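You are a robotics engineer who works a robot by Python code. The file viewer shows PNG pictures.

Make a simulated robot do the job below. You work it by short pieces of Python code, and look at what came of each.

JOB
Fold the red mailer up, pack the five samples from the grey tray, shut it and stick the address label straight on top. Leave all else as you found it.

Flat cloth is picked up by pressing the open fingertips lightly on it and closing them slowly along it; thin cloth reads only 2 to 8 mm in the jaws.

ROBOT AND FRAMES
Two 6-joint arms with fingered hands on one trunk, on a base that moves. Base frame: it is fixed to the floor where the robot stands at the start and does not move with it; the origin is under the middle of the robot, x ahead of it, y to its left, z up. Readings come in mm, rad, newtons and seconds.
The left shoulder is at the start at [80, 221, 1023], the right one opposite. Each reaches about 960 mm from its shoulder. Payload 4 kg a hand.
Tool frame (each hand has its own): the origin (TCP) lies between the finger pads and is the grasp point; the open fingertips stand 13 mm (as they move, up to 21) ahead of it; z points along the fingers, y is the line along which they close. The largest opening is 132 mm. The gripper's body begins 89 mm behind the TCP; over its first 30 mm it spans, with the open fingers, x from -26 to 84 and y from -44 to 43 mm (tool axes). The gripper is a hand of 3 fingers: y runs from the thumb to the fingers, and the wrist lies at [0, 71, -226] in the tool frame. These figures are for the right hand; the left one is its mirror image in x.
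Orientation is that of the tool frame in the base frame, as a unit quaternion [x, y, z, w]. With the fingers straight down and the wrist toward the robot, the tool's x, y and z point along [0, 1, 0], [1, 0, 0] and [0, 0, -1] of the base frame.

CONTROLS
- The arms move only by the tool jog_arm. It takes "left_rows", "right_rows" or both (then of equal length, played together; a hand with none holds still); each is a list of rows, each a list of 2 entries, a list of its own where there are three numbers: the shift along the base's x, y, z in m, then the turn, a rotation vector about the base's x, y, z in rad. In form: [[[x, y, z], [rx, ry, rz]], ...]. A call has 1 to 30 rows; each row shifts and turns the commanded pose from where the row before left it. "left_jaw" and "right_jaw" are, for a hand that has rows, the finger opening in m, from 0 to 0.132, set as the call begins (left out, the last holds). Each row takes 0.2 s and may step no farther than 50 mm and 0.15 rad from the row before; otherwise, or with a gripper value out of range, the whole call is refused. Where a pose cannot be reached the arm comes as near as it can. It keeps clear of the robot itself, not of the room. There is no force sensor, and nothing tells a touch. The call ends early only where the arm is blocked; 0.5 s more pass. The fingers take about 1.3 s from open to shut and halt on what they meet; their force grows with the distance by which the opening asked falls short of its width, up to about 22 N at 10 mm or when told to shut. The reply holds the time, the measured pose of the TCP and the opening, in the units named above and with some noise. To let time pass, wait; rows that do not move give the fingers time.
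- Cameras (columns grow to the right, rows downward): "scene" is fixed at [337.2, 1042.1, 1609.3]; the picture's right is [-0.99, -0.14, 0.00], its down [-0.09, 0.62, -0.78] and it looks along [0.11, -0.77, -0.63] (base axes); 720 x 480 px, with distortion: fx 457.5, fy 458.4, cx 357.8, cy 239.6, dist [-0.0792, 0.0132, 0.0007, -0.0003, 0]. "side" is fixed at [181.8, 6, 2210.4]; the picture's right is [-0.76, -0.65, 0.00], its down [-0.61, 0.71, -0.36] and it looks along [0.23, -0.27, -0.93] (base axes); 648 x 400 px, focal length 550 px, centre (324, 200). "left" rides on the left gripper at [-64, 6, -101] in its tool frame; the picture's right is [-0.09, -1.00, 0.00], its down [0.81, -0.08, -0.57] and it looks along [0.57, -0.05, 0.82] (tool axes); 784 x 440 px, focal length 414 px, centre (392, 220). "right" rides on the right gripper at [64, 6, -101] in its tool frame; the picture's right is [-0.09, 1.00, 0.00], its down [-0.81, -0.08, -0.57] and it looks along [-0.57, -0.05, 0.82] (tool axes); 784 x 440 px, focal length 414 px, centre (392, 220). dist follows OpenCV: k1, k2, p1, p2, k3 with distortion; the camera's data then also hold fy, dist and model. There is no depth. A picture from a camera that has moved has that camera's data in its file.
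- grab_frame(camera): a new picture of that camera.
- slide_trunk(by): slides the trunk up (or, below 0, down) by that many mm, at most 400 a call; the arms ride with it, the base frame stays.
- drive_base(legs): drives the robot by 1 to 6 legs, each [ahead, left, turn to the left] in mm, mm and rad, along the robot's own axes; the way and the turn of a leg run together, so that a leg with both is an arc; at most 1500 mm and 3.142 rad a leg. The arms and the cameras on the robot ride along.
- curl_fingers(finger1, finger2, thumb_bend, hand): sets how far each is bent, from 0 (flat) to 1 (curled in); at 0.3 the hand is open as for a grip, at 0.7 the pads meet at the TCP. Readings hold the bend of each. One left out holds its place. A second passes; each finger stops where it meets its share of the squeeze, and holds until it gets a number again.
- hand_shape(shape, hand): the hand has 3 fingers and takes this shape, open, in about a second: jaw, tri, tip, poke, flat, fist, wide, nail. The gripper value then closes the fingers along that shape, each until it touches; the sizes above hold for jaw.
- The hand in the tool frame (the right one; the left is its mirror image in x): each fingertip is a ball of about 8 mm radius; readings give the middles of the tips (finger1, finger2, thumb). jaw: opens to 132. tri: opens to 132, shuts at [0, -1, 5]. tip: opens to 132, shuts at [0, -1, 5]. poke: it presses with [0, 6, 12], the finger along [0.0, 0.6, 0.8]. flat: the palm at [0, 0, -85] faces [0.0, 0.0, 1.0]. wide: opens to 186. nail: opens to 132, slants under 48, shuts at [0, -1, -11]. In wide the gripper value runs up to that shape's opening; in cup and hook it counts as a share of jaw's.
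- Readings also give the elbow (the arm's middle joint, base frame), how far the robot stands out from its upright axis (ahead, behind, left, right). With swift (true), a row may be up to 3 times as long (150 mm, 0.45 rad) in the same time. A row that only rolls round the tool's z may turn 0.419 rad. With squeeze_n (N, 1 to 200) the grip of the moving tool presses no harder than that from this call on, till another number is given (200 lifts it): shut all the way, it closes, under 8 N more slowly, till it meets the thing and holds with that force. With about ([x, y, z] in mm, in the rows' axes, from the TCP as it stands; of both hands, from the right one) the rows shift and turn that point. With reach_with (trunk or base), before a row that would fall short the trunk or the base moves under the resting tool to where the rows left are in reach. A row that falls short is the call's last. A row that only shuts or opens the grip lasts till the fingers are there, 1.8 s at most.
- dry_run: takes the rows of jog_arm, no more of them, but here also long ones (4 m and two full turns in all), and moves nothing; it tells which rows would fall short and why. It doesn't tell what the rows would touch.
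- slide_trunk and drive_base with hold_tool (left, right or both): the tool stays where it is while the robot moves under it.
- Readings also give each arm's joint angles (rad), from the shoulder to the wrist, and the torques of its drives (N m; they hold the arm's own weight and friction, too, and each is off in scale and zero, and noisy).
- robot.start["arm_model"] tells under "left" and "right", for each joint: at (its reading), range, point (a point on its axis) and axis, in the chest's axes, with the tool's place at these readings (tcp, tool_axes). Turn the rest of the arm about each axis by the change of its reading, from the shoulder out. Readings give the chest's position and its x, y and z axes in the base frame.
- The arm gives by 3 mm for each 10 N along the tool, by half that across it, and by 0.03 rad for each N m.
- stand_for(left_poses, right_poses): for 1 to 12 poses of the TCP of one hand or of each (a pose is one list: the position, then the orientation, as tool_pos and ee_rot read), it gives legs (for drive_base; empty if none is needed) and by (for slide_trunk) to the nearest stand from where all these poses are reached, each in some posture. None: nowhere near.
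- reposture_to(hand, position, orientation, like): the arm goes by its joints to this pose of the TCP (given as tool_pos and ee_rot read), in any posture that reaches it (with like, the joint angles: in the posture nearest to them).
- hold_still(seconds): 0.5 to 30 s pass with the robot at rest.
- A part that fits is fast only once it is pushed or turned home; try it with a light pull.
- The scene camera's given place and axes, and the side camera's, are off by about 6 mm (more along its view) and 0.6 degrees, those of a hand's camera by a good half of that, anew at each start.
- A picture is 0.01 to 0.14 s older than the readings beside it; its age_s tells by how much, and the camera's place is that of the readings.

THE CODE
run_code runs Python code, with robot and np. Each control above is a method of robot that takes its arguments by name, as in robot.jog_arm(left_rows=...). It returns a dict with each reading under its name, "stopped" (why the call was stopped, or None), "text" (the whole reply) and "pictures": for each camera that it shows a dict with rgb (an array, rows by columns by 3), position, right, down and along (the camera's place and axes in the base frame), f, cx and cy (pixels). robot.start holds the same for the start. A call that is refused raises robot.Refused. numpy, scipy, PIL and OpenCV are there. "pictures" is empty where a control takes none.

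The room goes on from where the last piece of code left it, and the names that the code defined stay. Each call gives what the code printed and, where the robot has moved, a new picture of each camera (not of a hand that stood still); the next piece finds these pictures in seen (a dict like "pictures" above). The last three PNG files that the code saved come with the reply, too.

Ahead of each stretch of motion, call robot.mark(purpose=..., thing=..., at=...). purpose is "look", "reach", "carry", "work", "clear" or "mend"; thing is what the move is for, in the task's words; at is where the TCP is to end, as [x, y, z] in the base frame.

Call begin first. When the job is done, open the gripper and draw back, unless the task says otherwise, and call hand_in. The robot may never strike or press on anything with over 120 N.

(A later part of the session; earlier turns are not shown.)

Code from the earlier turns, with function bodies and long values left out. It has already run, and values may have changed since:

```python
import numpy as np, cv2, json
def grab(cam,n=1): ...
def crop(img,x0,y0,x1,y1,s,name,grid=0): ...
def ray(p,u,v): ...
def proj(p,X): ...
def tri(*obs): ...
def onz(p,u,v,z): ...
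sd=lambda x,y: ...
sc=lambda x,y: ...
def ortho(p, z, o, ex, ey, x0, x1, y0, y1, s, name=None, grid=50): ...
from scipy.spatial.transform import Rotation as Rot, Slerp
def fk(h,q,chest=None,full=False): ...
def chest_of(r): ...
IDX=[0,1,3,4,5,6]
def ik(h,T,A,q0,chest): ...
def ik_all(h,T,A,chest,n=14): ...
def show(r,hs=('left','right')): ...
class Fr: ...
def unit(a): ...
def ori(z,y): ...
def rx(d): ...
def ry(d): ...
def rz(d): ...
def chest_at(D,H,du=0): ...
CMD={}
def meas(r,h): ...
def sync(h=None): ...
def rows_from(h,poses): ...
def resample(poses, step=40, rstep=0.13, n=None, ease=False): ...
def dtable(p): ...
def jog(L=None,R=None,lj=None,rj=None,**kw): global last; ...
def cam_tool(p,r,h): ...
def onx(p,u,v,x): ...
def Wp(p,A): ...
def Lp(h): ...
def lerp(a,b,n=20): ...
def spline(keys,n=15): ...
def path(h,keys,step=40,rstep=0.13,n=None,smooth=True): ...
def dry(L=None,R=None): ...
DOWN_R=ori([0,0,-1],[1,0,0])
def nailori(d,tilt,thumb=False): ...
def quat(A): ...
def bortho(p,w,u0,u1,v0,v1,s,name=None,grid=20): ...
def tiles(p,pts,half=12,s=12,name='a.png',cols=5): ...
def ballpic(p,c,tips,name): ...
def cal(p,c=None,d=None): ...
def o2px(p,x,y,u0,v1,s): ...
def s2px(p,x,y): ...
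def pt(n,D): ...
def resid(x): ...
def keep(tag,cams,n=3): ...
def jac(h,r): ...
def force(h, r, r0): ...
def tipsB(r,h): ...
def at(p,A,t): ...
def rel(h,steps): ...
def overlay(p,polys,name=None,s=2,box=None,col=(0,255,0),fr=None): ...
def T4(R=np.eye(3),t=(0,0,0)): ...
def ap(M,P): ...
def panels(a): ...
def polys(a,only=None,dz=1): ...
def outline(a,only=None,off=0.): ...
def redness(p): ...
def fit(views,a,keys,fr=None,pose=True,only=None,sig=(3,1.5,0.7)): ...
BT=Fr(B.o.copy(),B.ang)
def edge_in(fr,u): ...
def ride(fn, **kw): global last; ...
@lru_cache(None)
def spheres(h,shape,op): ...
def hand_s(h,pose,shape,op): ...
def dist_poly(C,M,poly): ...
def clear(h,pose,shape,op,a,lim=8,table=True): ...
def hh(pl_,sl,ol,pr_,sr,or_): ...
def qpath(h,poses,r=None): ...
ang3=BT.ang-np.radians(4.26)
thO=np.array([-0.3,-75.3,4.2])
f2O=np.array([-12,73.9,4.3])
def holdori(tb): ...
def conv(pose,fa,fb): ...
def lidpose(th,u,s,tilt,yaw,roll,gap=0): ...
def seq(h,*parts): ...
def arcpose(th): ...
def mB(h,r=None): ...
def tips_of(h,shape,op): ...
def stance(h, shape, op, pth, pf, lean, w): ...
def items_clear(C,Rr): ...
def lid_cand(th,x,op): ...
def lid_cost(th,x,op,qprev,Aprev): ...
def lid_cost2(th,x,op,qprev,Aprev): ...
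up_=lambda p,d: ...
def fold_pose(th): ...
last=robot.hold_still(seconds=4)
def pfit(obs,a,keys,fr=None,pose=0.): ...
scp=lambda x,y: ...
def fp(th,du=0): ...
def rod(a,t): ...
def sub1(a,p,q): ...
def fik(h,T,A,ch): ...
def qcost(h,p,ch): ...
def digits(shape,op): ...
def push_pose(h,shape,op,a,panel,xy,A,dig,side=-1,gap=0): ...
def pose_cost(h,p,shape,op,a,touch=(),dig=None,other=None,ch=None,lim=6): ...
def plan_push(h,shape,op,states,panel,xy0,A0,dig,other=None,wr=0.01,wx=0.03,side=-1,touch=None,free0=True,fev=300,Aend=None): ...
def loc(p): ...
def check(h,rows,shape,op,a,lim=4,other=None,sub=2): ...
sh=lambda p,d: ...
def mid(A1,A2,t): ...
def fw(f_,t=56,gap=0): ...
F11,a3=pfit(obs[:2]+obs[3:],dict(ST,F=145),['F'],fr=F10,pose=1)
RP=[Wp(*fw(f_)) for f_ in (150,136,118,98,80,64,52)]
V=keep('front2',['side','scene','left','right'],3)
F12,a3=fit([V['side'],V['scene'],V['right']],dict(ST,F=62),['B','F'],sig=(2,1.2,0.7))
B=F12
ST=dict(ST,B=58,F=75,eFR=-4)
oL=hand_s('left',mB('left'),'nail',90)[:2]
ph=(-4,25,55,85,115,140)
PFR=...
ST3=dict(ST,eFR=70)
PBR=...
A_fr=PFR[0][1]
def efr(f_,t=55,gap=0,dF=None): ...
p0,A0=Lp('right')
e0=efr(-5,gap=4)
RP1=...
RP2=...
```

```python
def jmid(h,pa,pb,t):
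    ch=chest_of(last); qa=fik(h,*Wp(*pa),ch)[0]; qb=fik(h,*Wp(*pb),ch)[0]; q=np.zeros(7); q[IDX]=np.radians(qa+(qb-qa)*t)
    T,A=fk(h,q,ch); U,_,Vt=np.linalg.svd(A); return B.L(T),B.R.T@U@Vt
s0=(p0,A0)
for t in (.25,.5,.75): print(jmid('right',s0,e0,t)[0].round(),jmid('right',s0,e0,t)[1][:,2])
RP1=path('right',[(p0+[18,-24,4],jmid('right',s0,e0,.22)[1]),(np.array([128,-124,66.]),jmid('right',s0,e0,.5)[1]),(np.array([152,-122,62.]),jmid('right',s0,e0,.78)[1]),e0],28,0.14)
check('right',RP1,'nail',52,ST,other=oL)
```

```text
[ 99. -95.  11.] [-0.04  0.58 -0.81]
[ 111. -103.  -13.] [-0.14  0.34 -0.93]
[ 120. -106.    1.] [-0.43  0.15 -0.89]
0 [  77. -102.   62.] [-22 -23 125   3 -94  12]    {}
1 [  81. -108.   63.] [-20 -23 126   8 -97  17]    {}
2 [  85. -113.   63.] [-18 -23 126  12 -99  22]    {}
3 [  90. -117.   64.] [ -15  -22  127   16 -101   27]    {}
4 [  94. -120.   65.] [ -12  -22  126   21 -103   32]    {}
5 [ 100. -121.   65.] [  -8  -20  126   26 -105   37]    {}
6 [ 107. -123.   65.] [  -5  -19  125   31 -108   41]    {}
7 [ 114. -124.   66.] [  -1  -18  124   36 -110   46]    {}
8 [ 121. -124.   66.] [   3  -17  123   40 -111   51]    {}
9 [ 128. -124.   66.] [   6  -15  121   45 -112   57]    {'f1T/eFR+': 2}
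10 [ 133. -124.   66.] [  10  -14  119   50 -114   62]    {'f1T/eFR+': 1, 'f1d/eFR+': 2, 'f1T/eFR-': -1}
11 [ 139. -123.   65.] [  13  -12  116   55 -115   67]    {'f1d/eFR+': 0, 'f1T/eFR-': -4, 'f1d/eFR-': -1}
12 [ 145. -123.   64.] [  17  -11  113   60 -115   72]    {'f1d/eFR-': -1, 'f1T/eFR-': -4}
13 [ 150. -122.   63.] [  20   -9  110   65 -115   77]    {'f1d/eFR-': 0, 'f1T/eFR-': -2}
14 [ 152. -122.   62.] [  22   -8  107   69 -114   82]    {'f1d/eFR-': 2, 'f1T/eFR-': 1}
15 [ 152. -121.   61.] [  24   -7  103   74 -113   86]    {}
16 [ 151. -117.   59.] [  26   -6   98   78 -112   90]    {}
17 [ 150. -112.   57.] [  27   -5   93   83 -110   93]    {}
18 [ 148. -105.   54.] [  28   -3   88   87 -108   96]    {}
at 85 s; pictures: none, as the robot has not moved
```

```python
RP1=path('right',[(p0+[18,-26,0],jmid('right',s0,e0,.22)[1]),(np.array([126,-138,52.]),jmid('right',s0,e0,.5)[1]),(np.array([148,-132,50.]),jmid('right',s0,e0,.78)[1]),e0],28,0.148)
check('right',RP1,'nail',52,ST,other=oL)
RP2=[Wp(*efr(f_)) for f_ in (14,34,54,74,94,113,130,141)]+[Wp(*efr(f_,t_)) for f_,t_ in ((124,62),(106,78),(98,102))]
RP=RP1+RP2; print(len(RP))
robot.mark(purpose='work',thing='red mailer (fold the front-right ear in)',at=RP[-1][0].tolist())
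if len(RP)<=30 and dry(R=RP): r=jog(R=RP)
V=keep('earFR',['side','scene','left','right'],3)
F12,a3=fit([V['side'],V['scene'],V['right']],dict(ST,eFR=70),['B','F'],sig=(2,1.2,0.7))
overlay(V['right'],polys(a3),'a.png',2,fr=F12); overlay(V['side'],polys(a3),'b.png',4,(150,160,410,400),fr=F12)
```

```text
0 [  77. -102.   60.] [-22 -23 125   3 -94  12]    {}
1 [  81. -108.   60.] [-20 -23 125   8 -97  18]    {}
2 [  86. -114.   60.] [-17 -23 126  13 -99  23]    {'f2T/F+': 3}
3 [  91. -119.   60.] [ -14  -23  126   17 -101   28]    {'f2T/F+': 2, 'f2T/F-': 2}
4 [  96. -124.   60.] [ -11  -22  126   22 -103   33]    {'f2T/F-': 2, 'f2T/eFR-': 4}
5 [ 102. -129.   59.] [  -7  -21  125   27 -105   38]    {'f1T/F+': 4, 'f1T/F-': 2}
6 [ 109. -133.   56.] [  -3  -21  125   32 -107   42]    {'f1T/F-': 1, 'f1T/eFR-': 3}
7 [ 116. -136.   54.] [   1  -20  123   37 -108   47]    {'f1T/eFR-': 3}
8 [ 123. -138.   53.] [   5  -19  122   42 -110   52]    {}
9 [ 128. -138.   52.] [   9  -17  119   47 -111   57]    {}
10 [ 134. -137.   51.] [  12  -15  117   53 -113   62]    {}
11 [ 139. -135.   51.] [  16  -13  113   58 -114   68]    {}
12 [ 144. -134.   50.] [  19  -12  110   63 -114   73]    {}
13 [ 147. -133.   50.] [  22  -10  107   67 -114   78]    {}
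14 [ 149. -131.   50.] [  24   -9  103   72 -113   83]    {}
15 [ 149. -125.   51.] [  26   -7   98   77 -112   88]    {}
16 [ 149. -116.   52.] [  27   -5   93   82 -111   92]    {}
17 [ 148. -105.   54.] [  28   -3   88   87 -108   96]    {}
29
dry: every row is in reach
right n 29 at [94.7 19.4 87.6] err [ 0.1 -1.  -1.9] rot err [-0.002, 0.002, -0.004] w 52.4
["right joints allow a turn about the tool's z of: [1.047, -0.524]"]
fit [ -8.4 -19.4] yaw 1.56 {'B': np.float64(59.4), 'F': np.float64(80.8)} -42.4
at 92 s; pictures: scene, right, left, side, a.png, b.png
```

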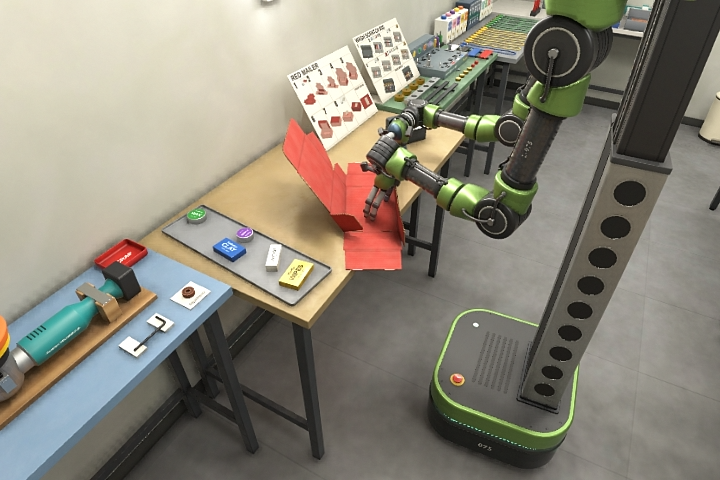

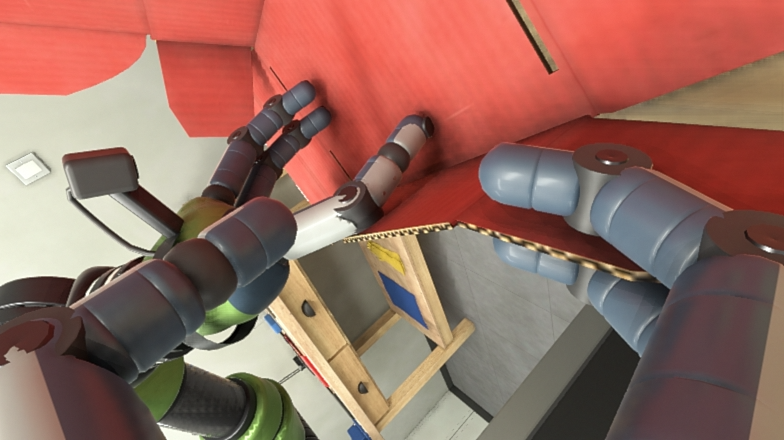

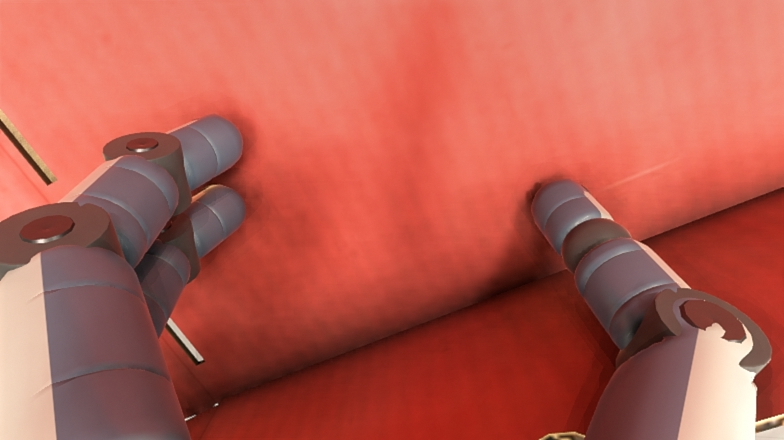

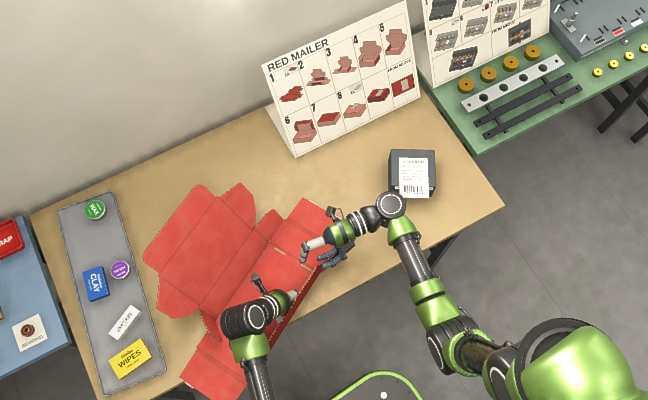

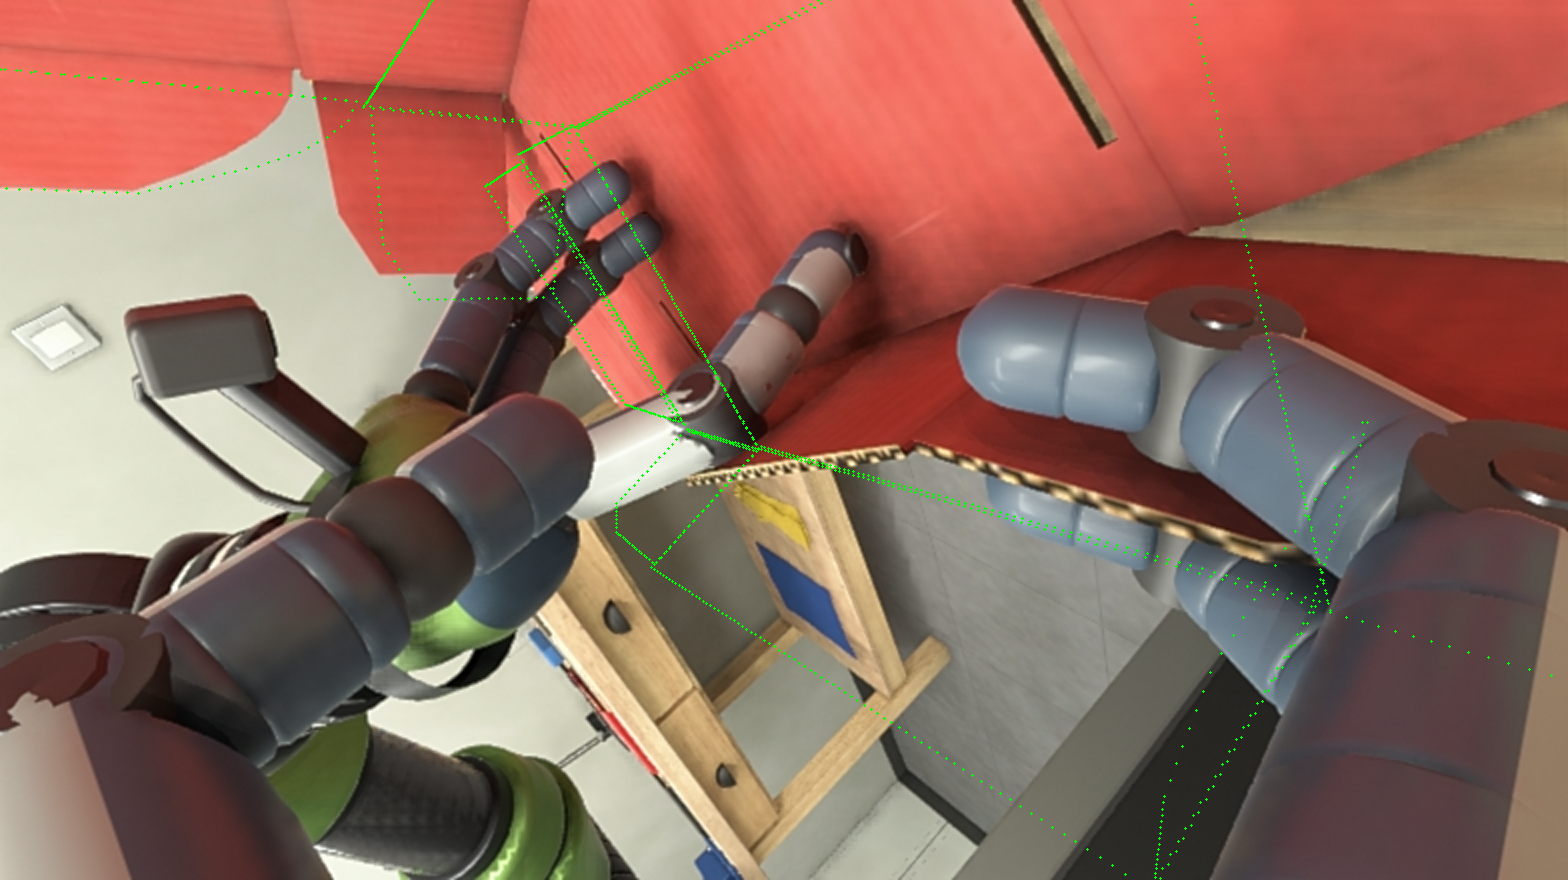

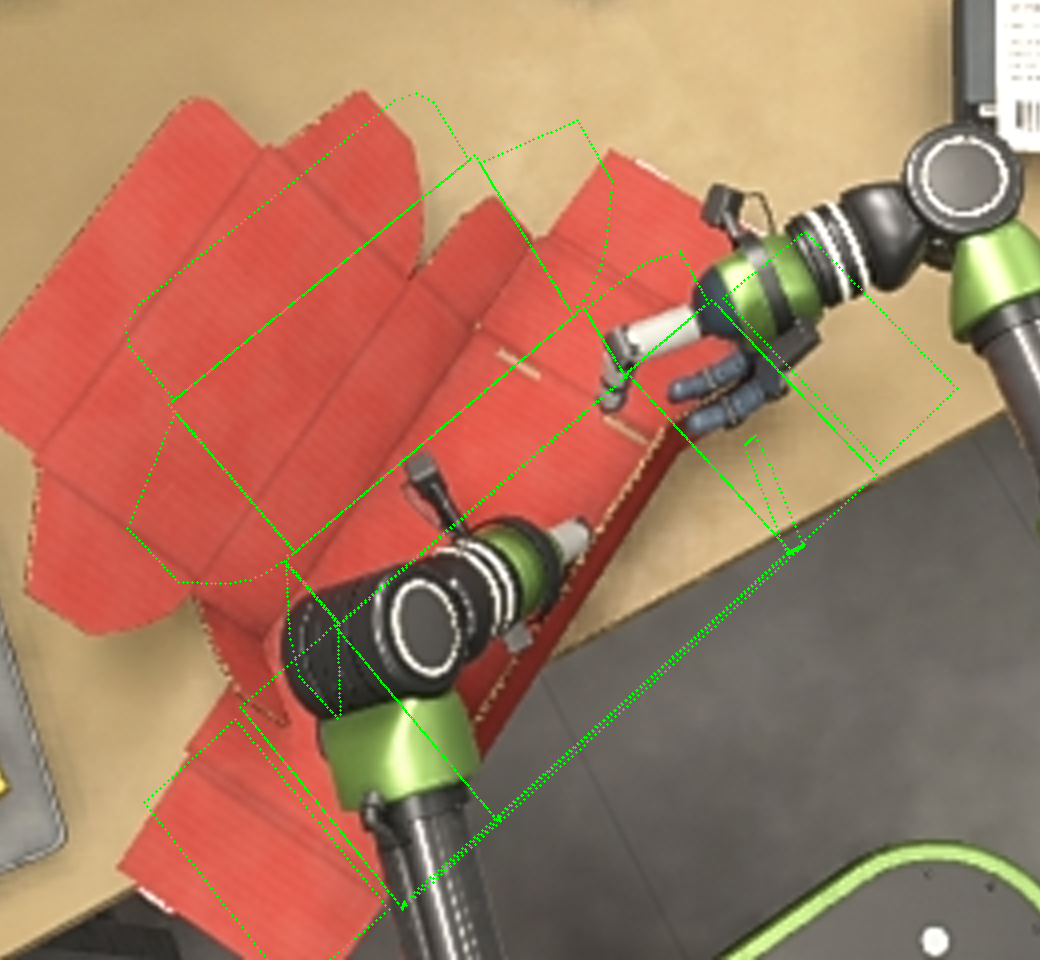

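```python
Bprev=B
Fg=Fr(B.W([-25,35,0]),B.ang+np.radians(18))
F13,a3=fit([V['side'],V['scene']],dict(ST,F=90),['B'],fr=Fg,only=['oL','iL','oR','iR','lid','tuck','dL','dR','eBR'],sig=(6,3,1.5,0.7))
obs=[(V['right'],'F',(-121.3,75),(452,225)),(V['right'],'F',(-121.3,0),(594,116)),(V['right'],'eFR',(70.2,45),(640,274)),(V['right'],'base',(117.4,-58.2),(554,71)),(V['right'],'B',(-121.3,75),(152,40)),(V['left'],'base',(-117.4,25.2),(53,181))]
F14,a3=pfit(obs,dict(a3,F=95,eFR=-25),['F','eFR'],fr=F13,pose=2)
overlay(V['right'],polys(a3),'a.png',2,fr=F14); overlay(V['side'],polys(a3),'b.png',4,(130,160,410,400),fr=F14)
B=F14; print(np.degrees(B.ang),tipsB(last,'left'),tipsB(last,'right'),last['left_fingertips'],last['right_fingertips'],[round(edge_in(B,u)) for u in (-260,-120,0,120,260)])
print(clear('right',mB('right'),'nail',52,a3,lim=8),clear('left',mB('left'),'nail',90,a3,lim=8))
```

```text
fit [-9.7  8. ] yaw -0.49 {'B': np.float64(58.6)} -303.2
pfit [ 1.1 -0.4 -0.1] {'F': 90.7, 'eFR': -24.5} [ 2.1  1.8 -0.4 -1.4 -4.7  0.2  0.8 -1.2  0.9 -2.2  2.2  1.1]
8.33535488325727 [[-54.2  15.4  16.9]
 [-67.4  -3.7  12.4]
 [ 31.2 -48.7  12.8]] [[144.8 -66.9  66.9]
 [133.4 -89.7  67.4]
 [108.9 -43.3 119.5]] [[-11.8, 51.6, 5.8], [11.8, 53.3, 5.3], [0.7, -54.5, 4.6]] [[12.0, 31.7, -8.0], [-12.8, 37.5, -7.5], [0.5, -35.2, -9.4]] [47, -31, -98, -164, -242]
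{'f2T/F-': 6, 'f1m/eFR+': 3, 'f1d/eFR+': 6, 'f2m/eFR-': -3, 'f2d/eFR-': -4, 'f2T/eFR-': -5} {'f2T/base+': 3, 'thT/base+': 4, 'thp/F+': 4, 'thm/F+': 4, 'f2T/table': 5, 'thT/table': 6}
at 92 s; pictures: a.png, b.png
```

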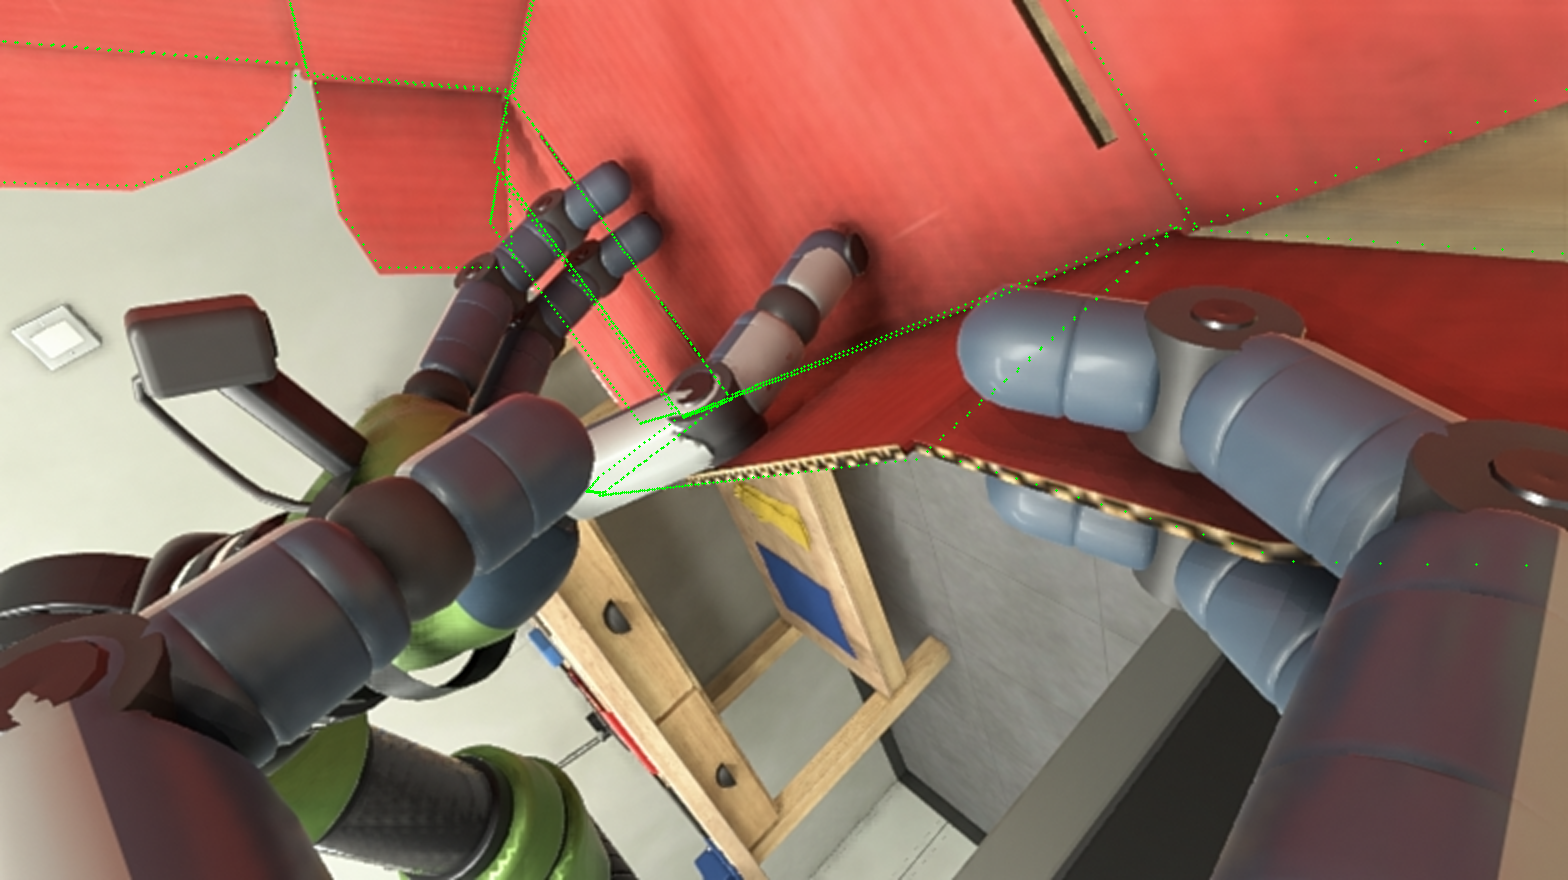

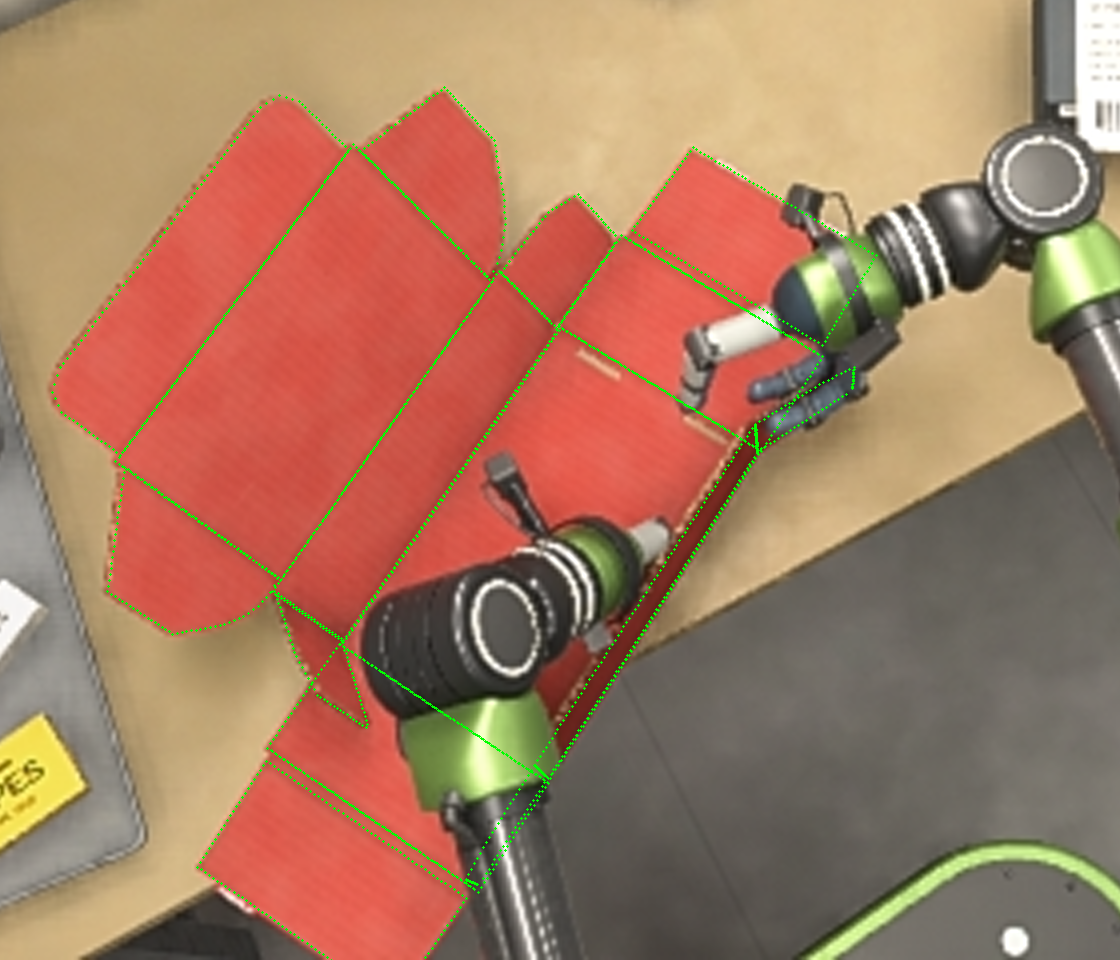

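```python
p0,A0=Lp('right'); x_=A0[:,0]; d=unit(np.array([0.15,0,1.])-x_*(x_@np.array([0.15,0,1.]))); print(d,x_)
RP=[Wp(p0+d*s_,A0) for s_ in (6,15,26,38,48)]
robot.mark(purpose='mend',thing='red mailer (free the front-right ear)',at=RP[-1][0].tolist())
if dry(R=RP): r=jog(R=RP)
V=keep('freed',['side','scene','left','right'],3)
F13,a3=fit([V['side'],V['scene']],dict(ST,F=80),['B'],only=['oL','iL','oR','iR','lid','tuck','dL','dR','eBR'],sig=(3,1.5,0.7))
F14,a3=fit([V['side'],V['right']],dict(a3,eFR=-12),['F','eFR'],fr=F13,pose=False,only=['F','eFR'],sig=(3,1.5,0.7))
overlay(V['right'],polys(a3),'a.png',2,fr=F13); overlay(V['side'],polys(a3),'b.png',4,(130,160,410,400),fr=F13)
```

```text
[0.21 0.1  0.97] [ 0.55  0.81 -0.2 ]
dry: every row is in reach
right n 5 at [130.2 -51.  136.4] err [1.6 1.7 0.2] rot err [0.003, -0.009, -0.003] w 52.2
["right joints allow a turn about the tool's z of: [1.047, -0.524]"]
fit [-1.4  0.8] yaw 0.5 {'B': np.float64(58.6)} -303.5
fit [-0.1  6.2] yaw -0.34 {'F': np.float64(75.3), 'eFR': np.float64(-8.1)} -63.4
at 94 s; pictures: scene, right, side, a.png, b.png
```

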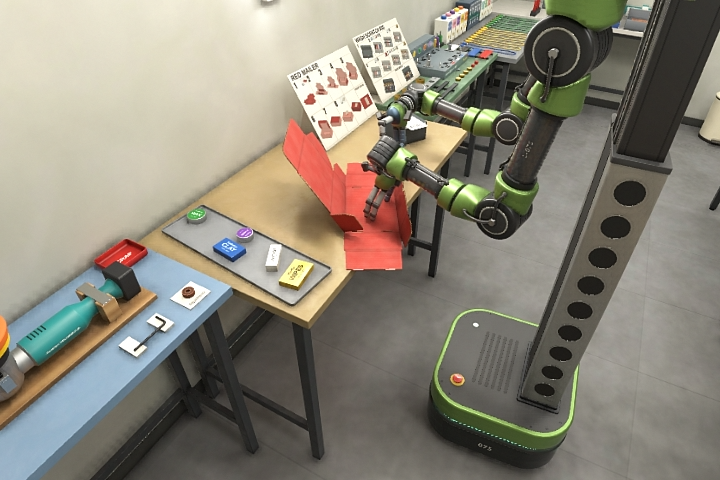

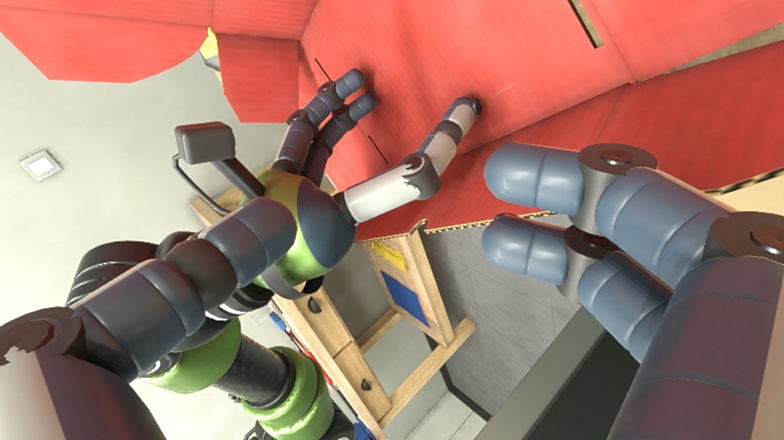

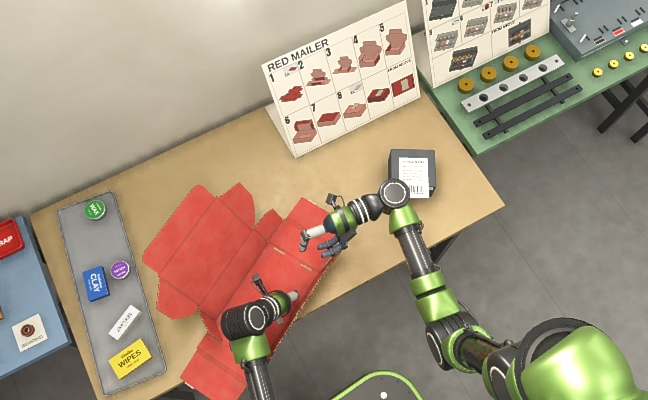

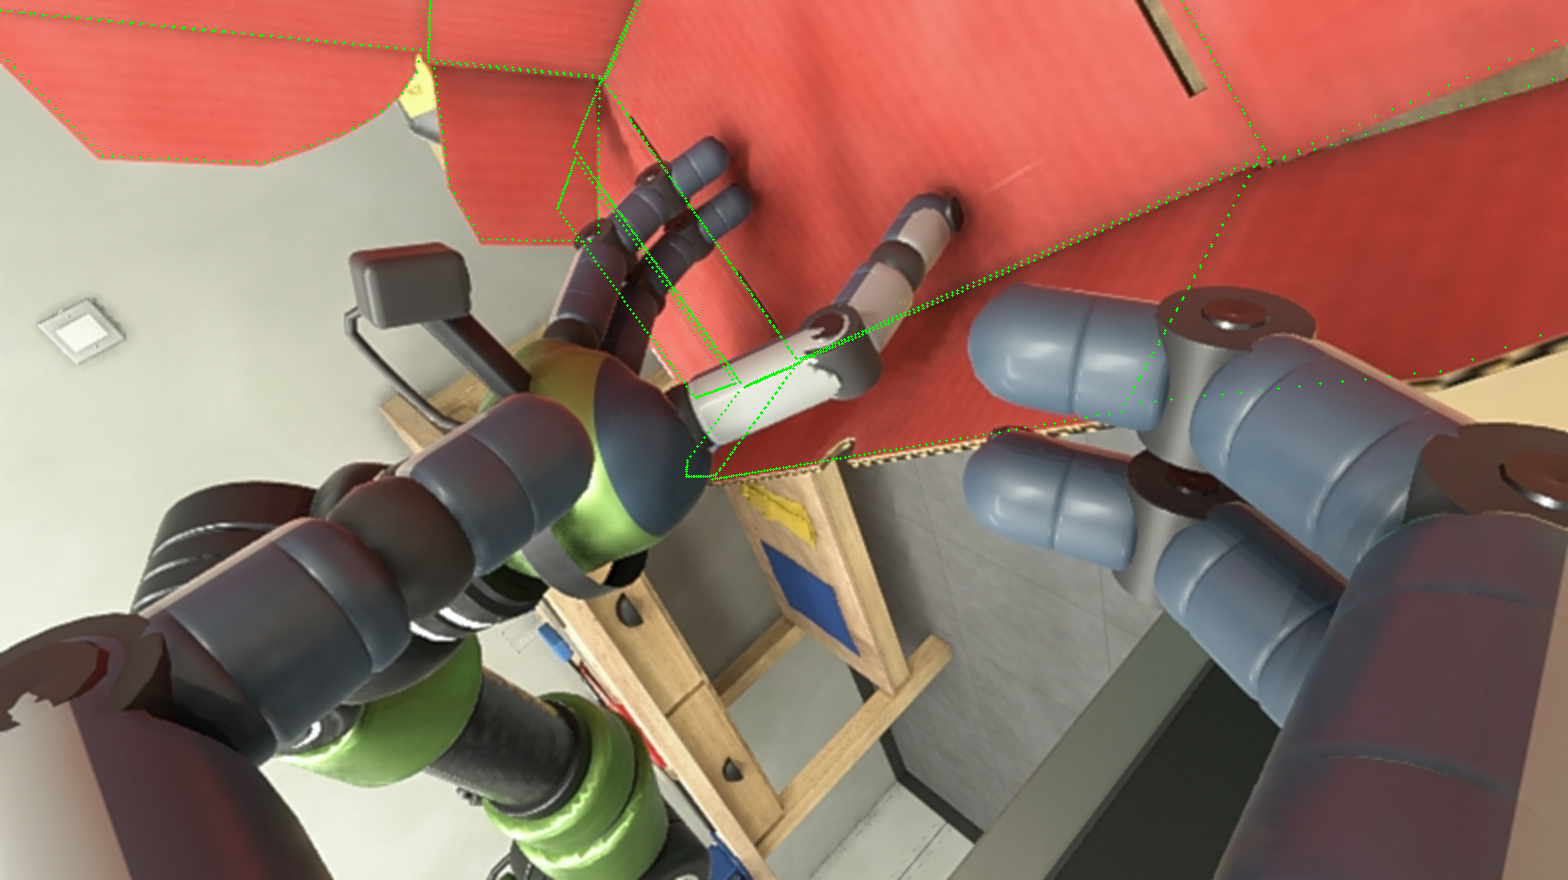

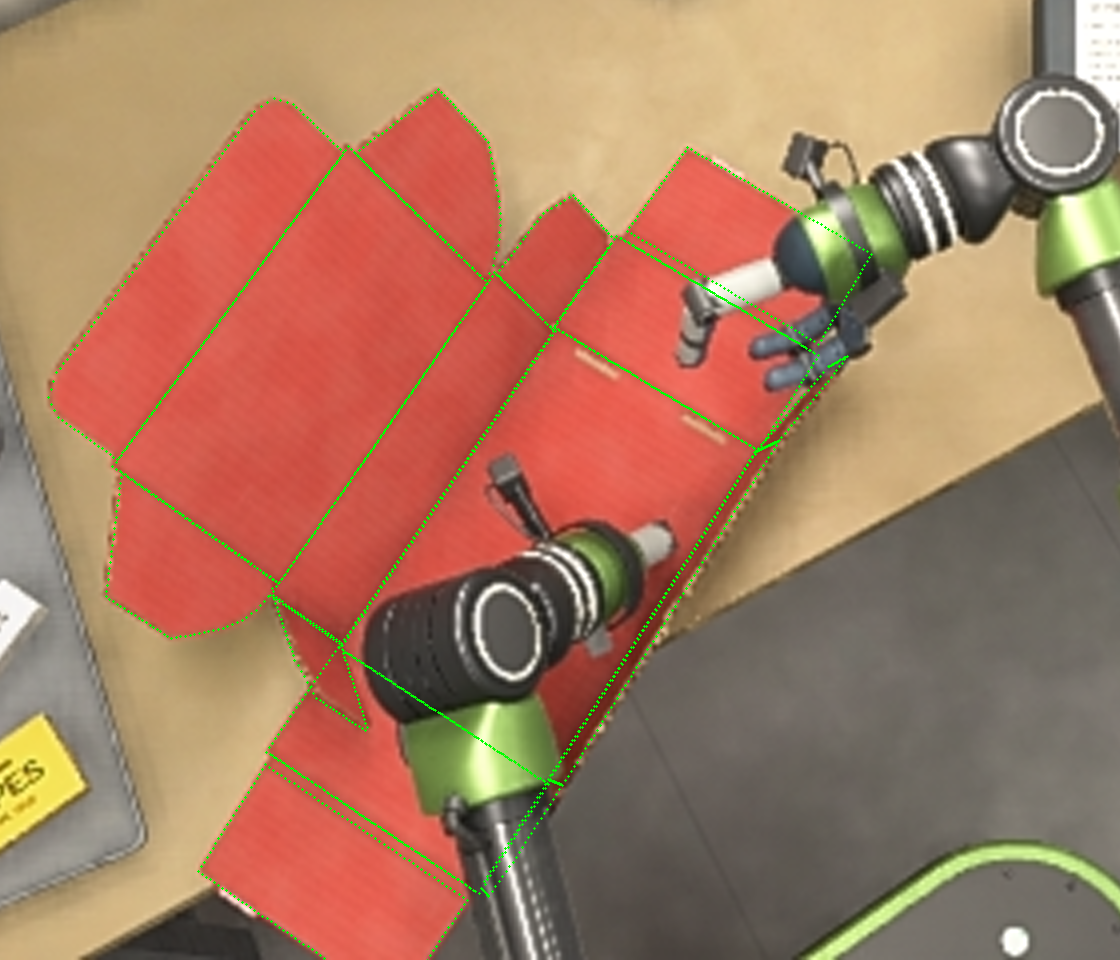

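```python
B=F13; ST=dict(ST,B=58.5,F=75,eFR=-8)
A_pad=rx(42)@ry(10)@DOWN_R
cpt=np.array([243,38,10.])
pad=at(cpt,A_pad,f2O); print(clear('right',pad,'nail',132,ST,lim=15,table=False),hh(mB('left'),'nail',90,pad,'nail',132))
p0,A0=Lp('right')
RP=seq('right',lambda:path('right',[(np.array([160,0,110.]),mid(A0,A_pad,0.55)),up_(pad,22)],30,0.13),[Wp(*up_(pad,d)) for d in (9,2,-1.5,-3)])
check('right',RP,'nail',132,ST,other=hand_s('left',mB('left'),'nail',90)[:2])
piv=tipsB(last,'left')[1]*[1,1,0]
Fgoal=Fr([0,0,0],ang3+np.radians(0)); Fgoal.o=B.W(piv)-Fgoal.R@piv; print('edge',edge_in(Fgoal,0),BT.L(Fgoal.o))
dv=-41-edge_in(Fgoal,0); Fgoal=Fr(Fgoal.W([0,-dv,0]),Fgoal.ang); print(dv,edge_in(Fgoal,0),Fgoal.L(last['chest position']))
```

```text
{'f2d/iR+': 4, 'f2T/iR+': 0} (82, 'thm', 'thm')
0 [137. -43. 134.] [ 12  12  85  87 -95 102]    {}
1 [143. -33. 130.] [ 12  13  84  85 -97  96]    {}
2 [149. -23. 125.] [ 11  14  83  82 -97  90]    {}
3 [154. -13. 120.] [ 10  15  83  80 -98  84]    {}
4 [158.  -4. 113.] [ 10  15  82  77 -98  78]    {}
5 [162.   5. 106.] [  9  16  82  74 -98  71]    {}
6 [165.  13.  95.] [  8  16  81  71 -97  64]    {}
7 [167.  22.  83.] [  7  15  80  67 -96  56]    {}
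8 [170.  29.  68.] [  6  15  78  64 -94  49]    {}
9 [171.  35.  53.] [  5  15  76  61 -91  41]    {}
10 [171.  35.  40.] [  5  15  74  61 -90  39]    {}
11 [171.  35.  33.] [  5  15  73  61 -90  38]    {'f2T/iR+': 2, 'f2T/table': 4}
12 [171.  35.  29.] [  5  15  72  61 -89  37]    {'f2T/iR+': -2, 'f2T/table': 0, 'f2d/iR+': 3}
13 [171.  35.  28.] [  5  15  71  61 -89  37]    {'f2d/iR+': 1, 'f2T/iR+': -3, 'f2d/table': 3, 'f2T/table': -1}
edge -53.47756639254708 [ -23.03 -165.52    0.  ]
12.477566392547082 -40.999999999999986 [  63.28 -476.93  592.89]
at 94 s; pictures: none, as the robot has not moved
```

```python
Fgoal=Fr(Fgoal.W([15,0,0]),Fgoal.ang)
pl0,Al0=Lp('left'); f2L=np.array([11.8,53.3,5.]); c0=pl0+Al0@f2L
Al1=Rot.from_rotvec(np.radians(-3)*unit(np.cross([0,0,1],tipsB(last,'left')[2]-tipsB(last,'left')[1]))).as_matrix()@Al0
pl1=at(c0+[0,0,3],Al1,f2L); print('thumb rise',(pl1[0]+Al1@[0,-54.5,4.6])[2]-(pl0+Al0@[0,-54.5,4.6])[2])
n0=len(RP); LP=[CMD['left']]*(n0-2)+[Wp(*pl1)]*2
pw0=B.W(piv); pw1=Fgoal.W(piv); prs=up_(pad,-3)
for t in 0.5-0.5*np.cos(np.pi*np.arange(1,13)/12):
    Ft=Fr([0,0,0],B.ang+(Fgoal.ang-B.ang)*t); Ft.o=pw0+(pw1-pw0)*t-Ft.R@piv
    RP.append((Ft.W(prs[0]),Ft.R@prs[1])); LP.append((Wp(*pl1)[0]+(pw1-pw0)*t,Wp(*pl1)[1]))
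robot.mark(purpose='mend',thing='red mailer (square it to the table edge again)',at=RP[-1][0].tolist())
if dry(LP,RP): r=jog(LP,RP,rj=132)
B=Fgoal
V=keep('swung',['side','scene','left','right'],3)
F15,a3=fit([V['side'],V['scene']],ST,['B'],only=['oL','iL','oR','iR','lid','tuck','dL','dR','eBR'],sig=(6,3,1.5,0.7))
overlay(V['side'],polys(a3),'b.png',4,(130,160,410,400),fr=F15)
B=F15; print(tipsB(last,'left'),tipsB(last,'right'),[round(edge_in(B,u)) for u in (-260,0,260)])
```

```text
thumb rise 8.675993123120596
dry: every row is in reach
left n 26 at [-11.9 -43.7  19.8] err [0.  0.4 2. ] rot err [0.013, 0.007, 0.001] w 90.6
right n 26 at [ 167.3 -103.3   27.5] err [ 0.3  1.6 -0.2] rot err [0.006, -0.02, 0.006] w 131.2
["left joints allow a turn about the tool's z of: [1.047, -1.047]", "right joints allow a turn about the tool's z of: [1.396, -4.712]"]
fit [-15.9  31.8] yaw 22.87 {'B': np.float64(58.5)} -333.3
[[-52.5   4.2  16.3]
 [-64.3 -15.5  11.5]
 [ 38.4 -51.9  15.6]] [[248.1 -75.7  23.4]
 [240.8 -91.4   6.4]
 [102.2 -45.5  33.2]] [31, -79, -189]
at 100 s; pictures: scene, right, left, side, b.png
```

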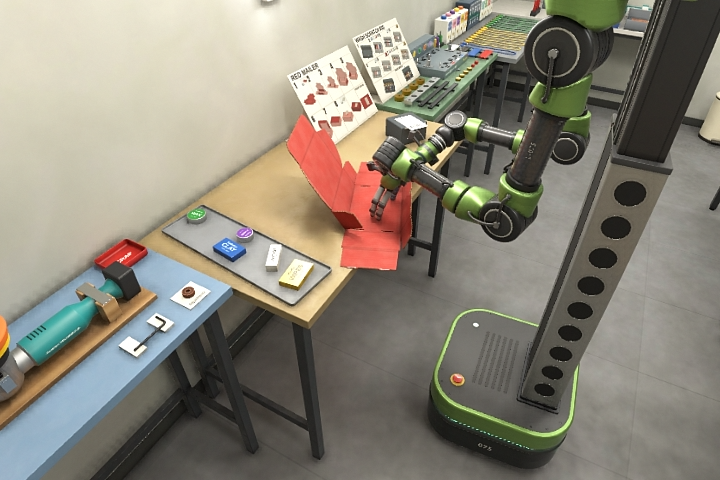

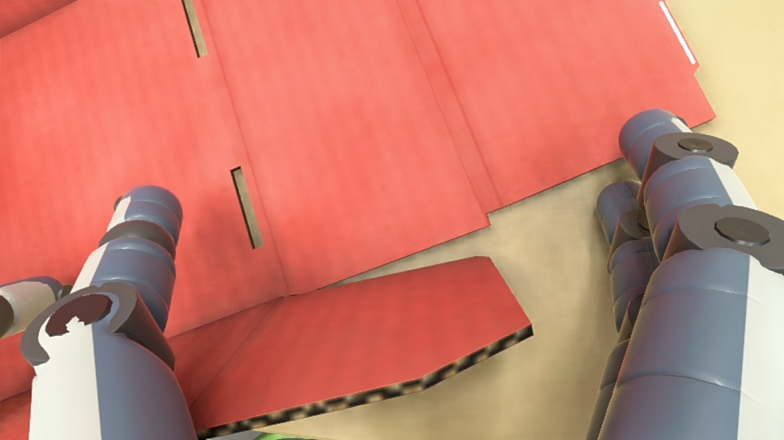

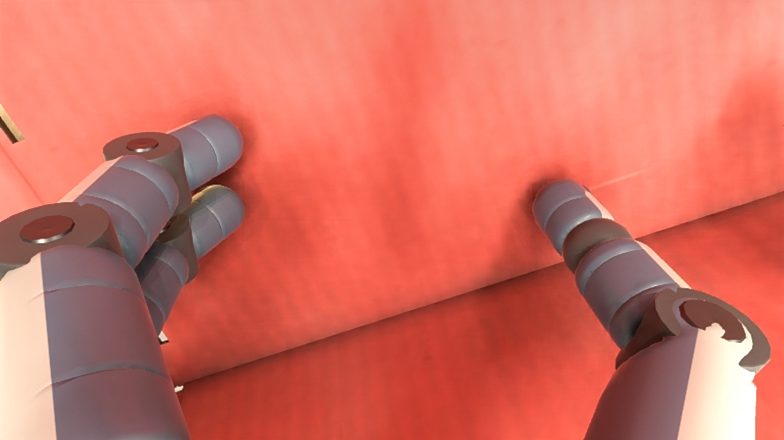

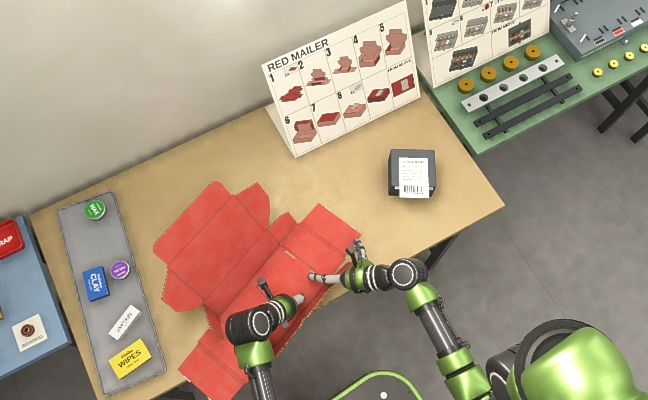

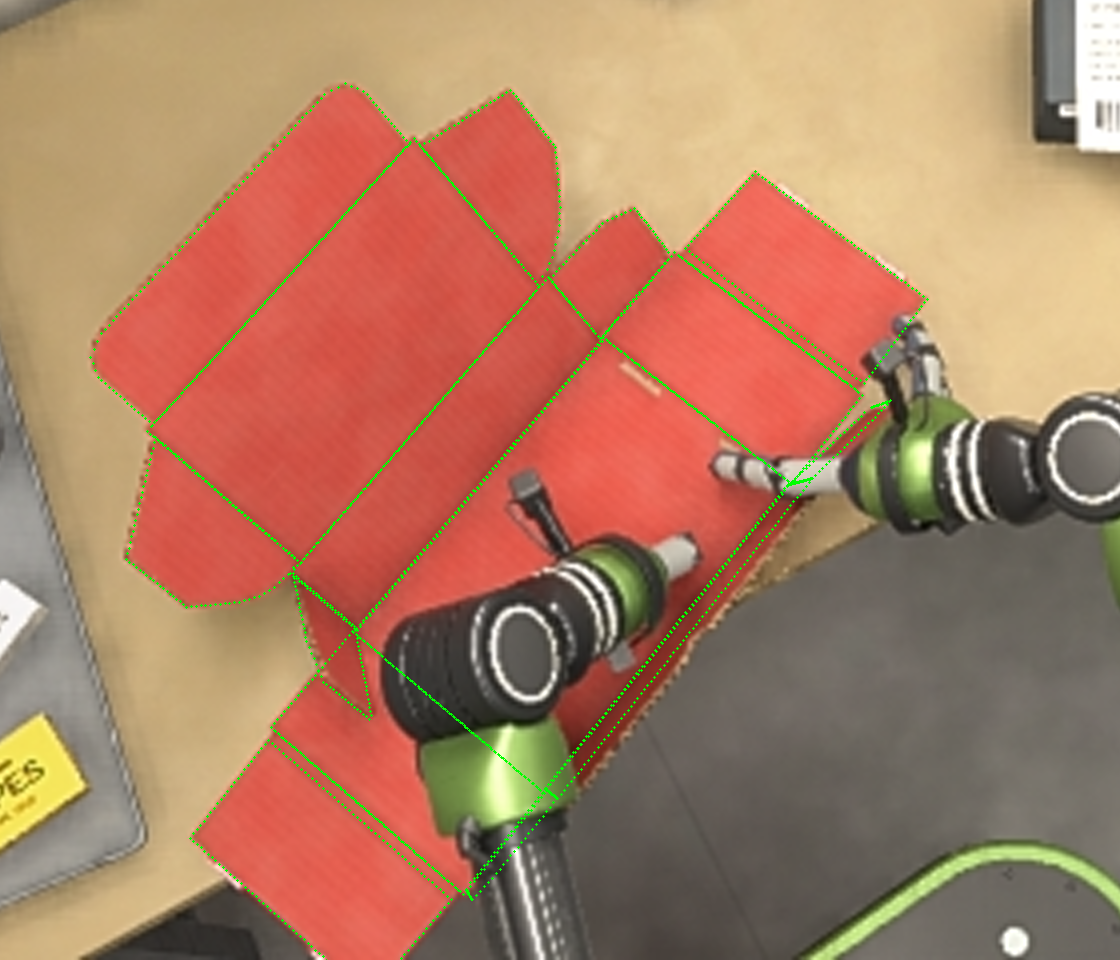

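```python
print(np.degrees(B.ang-ang3))
A_t=rx(6)@ry(-3)@DOWN_R
tp=lambda u,v,w:at([u,v,w],A_t,thO)
p0,A0=Lp('right')
RP=path('right',[(p0+[0,22,12],mid(A0,A_t,0.4)),tp(100,-50,24),tp(102,-70,15)],20,0.12)
oL=hand_s('left',mB('left'),'nail',90)[:2]
check('right',RP,'nail',132,ST,other=oL,lim=6)
piv=tipsB(last,'left')[1]*[1,1,0]; pw0=B.W(piv); dang=ang3-B.ang-np.radians(1.5)
for t in 0.5-0.5*np.cos(np.pi*np.arange(1,9)/8):
    Ft=Fr([0,0,0],B.ang+dang*t); Ft.o=pw0-Ft.R@piv
    q_=tp(102,-70-2*t,15); RP.append((Ft.W(q_[0]),Ft.R@q_[1]))
C2=hand_s('right',loc(RP[-1]),'nail',132); print((np.linalg.norm(C2[0][:,None]-oL[0][None],axis=2)-C2[1][:,None]-oL[1][None]).min(),fik('right',*RP[-1],chest_of(last))[0],edge_in(Ft,0))
dry(R=RP)
```

```text
22.868676855356505
0 [173. -57.  35.] [  7 -11 105  53 -74  61]    {'thp/F+': 3, 'thp/eFR+': 6, 'f2T/table': 4}
1 [174. -49.  39.] [  5  -7 105  49 -80  66]    {}
2 [174. -47.  40.] [  4  -4 103  46 -86  70]    {}
3 [174. -48.  39.] [  3   0 101  44 -92  73]    {}
4 [174. -48.  37.] [  2   3  99  42 -97  76]    {}
5 [175. -49.  34.] [   1    6   95   40 -102   78]    {}
6 [175. -54.  30.] [   0    8   93   38 -105   78]    {}
7 [177. -71.  23.] [   1    6   94   38 -106   77]    {'thT/base+': 5, 'thd/F+': 5, 'thT/F+': 4}
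61.27407006316042 [ -1.91 -13.97 115.17  35.82 -89.68  99.41] -47.38883146738082
dry: every row is in reach
at 100 s; pictures: scene, side
```

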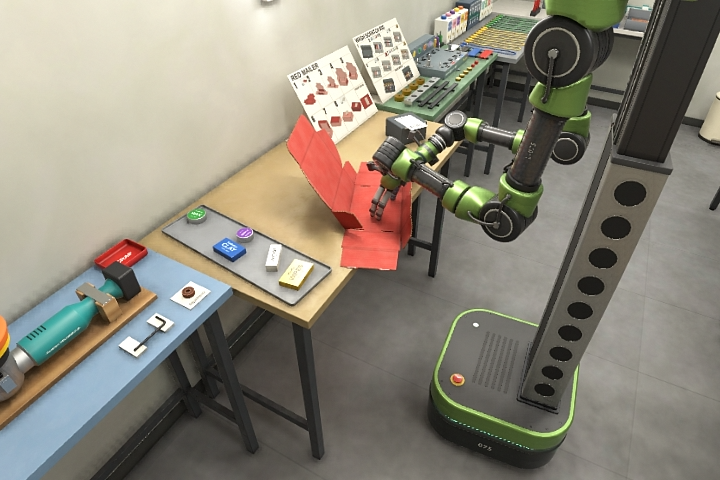

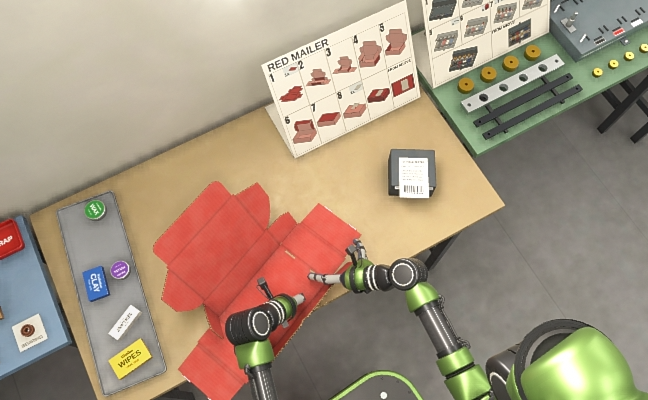

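```python
RP=RP[:8]
for t in 0.5-0.5*np.cos(np.pi*np.arange(1,9)/8):
    Ft=Fr([0,0,0],B.ang+dang*t); Ft.o=pw0-Ft.R@piv
    q_=tp(102,-74-2*t,14); RP.append((Ft.W(q_[0]),Ft.R@q_[1]))
robot.mark(purpose='mend',thing='red mailer (square it to the table edge again)',at=RP[-1][0].tolist())
r=jog(R=RP)
B=Ft
V=keep('swung2',['side','scene','left','right'],3)
F15,a3=fit([V['side'],V['scene']],ST,['B'],only=['oL','iL','oR','iR','lid','tuck','dL','dR','eBR'],sig=(6,3,1.5,0.7))
overlay(V['side'],polys(a3),'b.png',4,(130,160,410,400),fr=F15)
B=F15; print(tipsB(last,'left'),tipsB(last,'right'),[round(edge_in(B,u)) for u in (-260,0,260)])
```

```text
right n 16 at [ 133.5 -169.4   22.2] err [3.2 1.2 0.1] rot err [0.012, 0.003, -0.0] w 131.2
["right joints allow a turn about the tool's z of: [1.047, -0.698]"]
fit [ 3.1 -4.5] yaw 4.11 {'B': np.float64(57.8)} -337.0
[[-61.8  16.3  16.6]
 [-62.2  -8.   11.5]
 [ 43.   -4.4  16.4]] [[245.6 -75.4  21.6]
 [243.9 -99.1  19.2]
 [ 95.9 -75.3  14.4]] [-31, -43, -55]
at 104 s; pictures: scene, right, left, side, b.png
```

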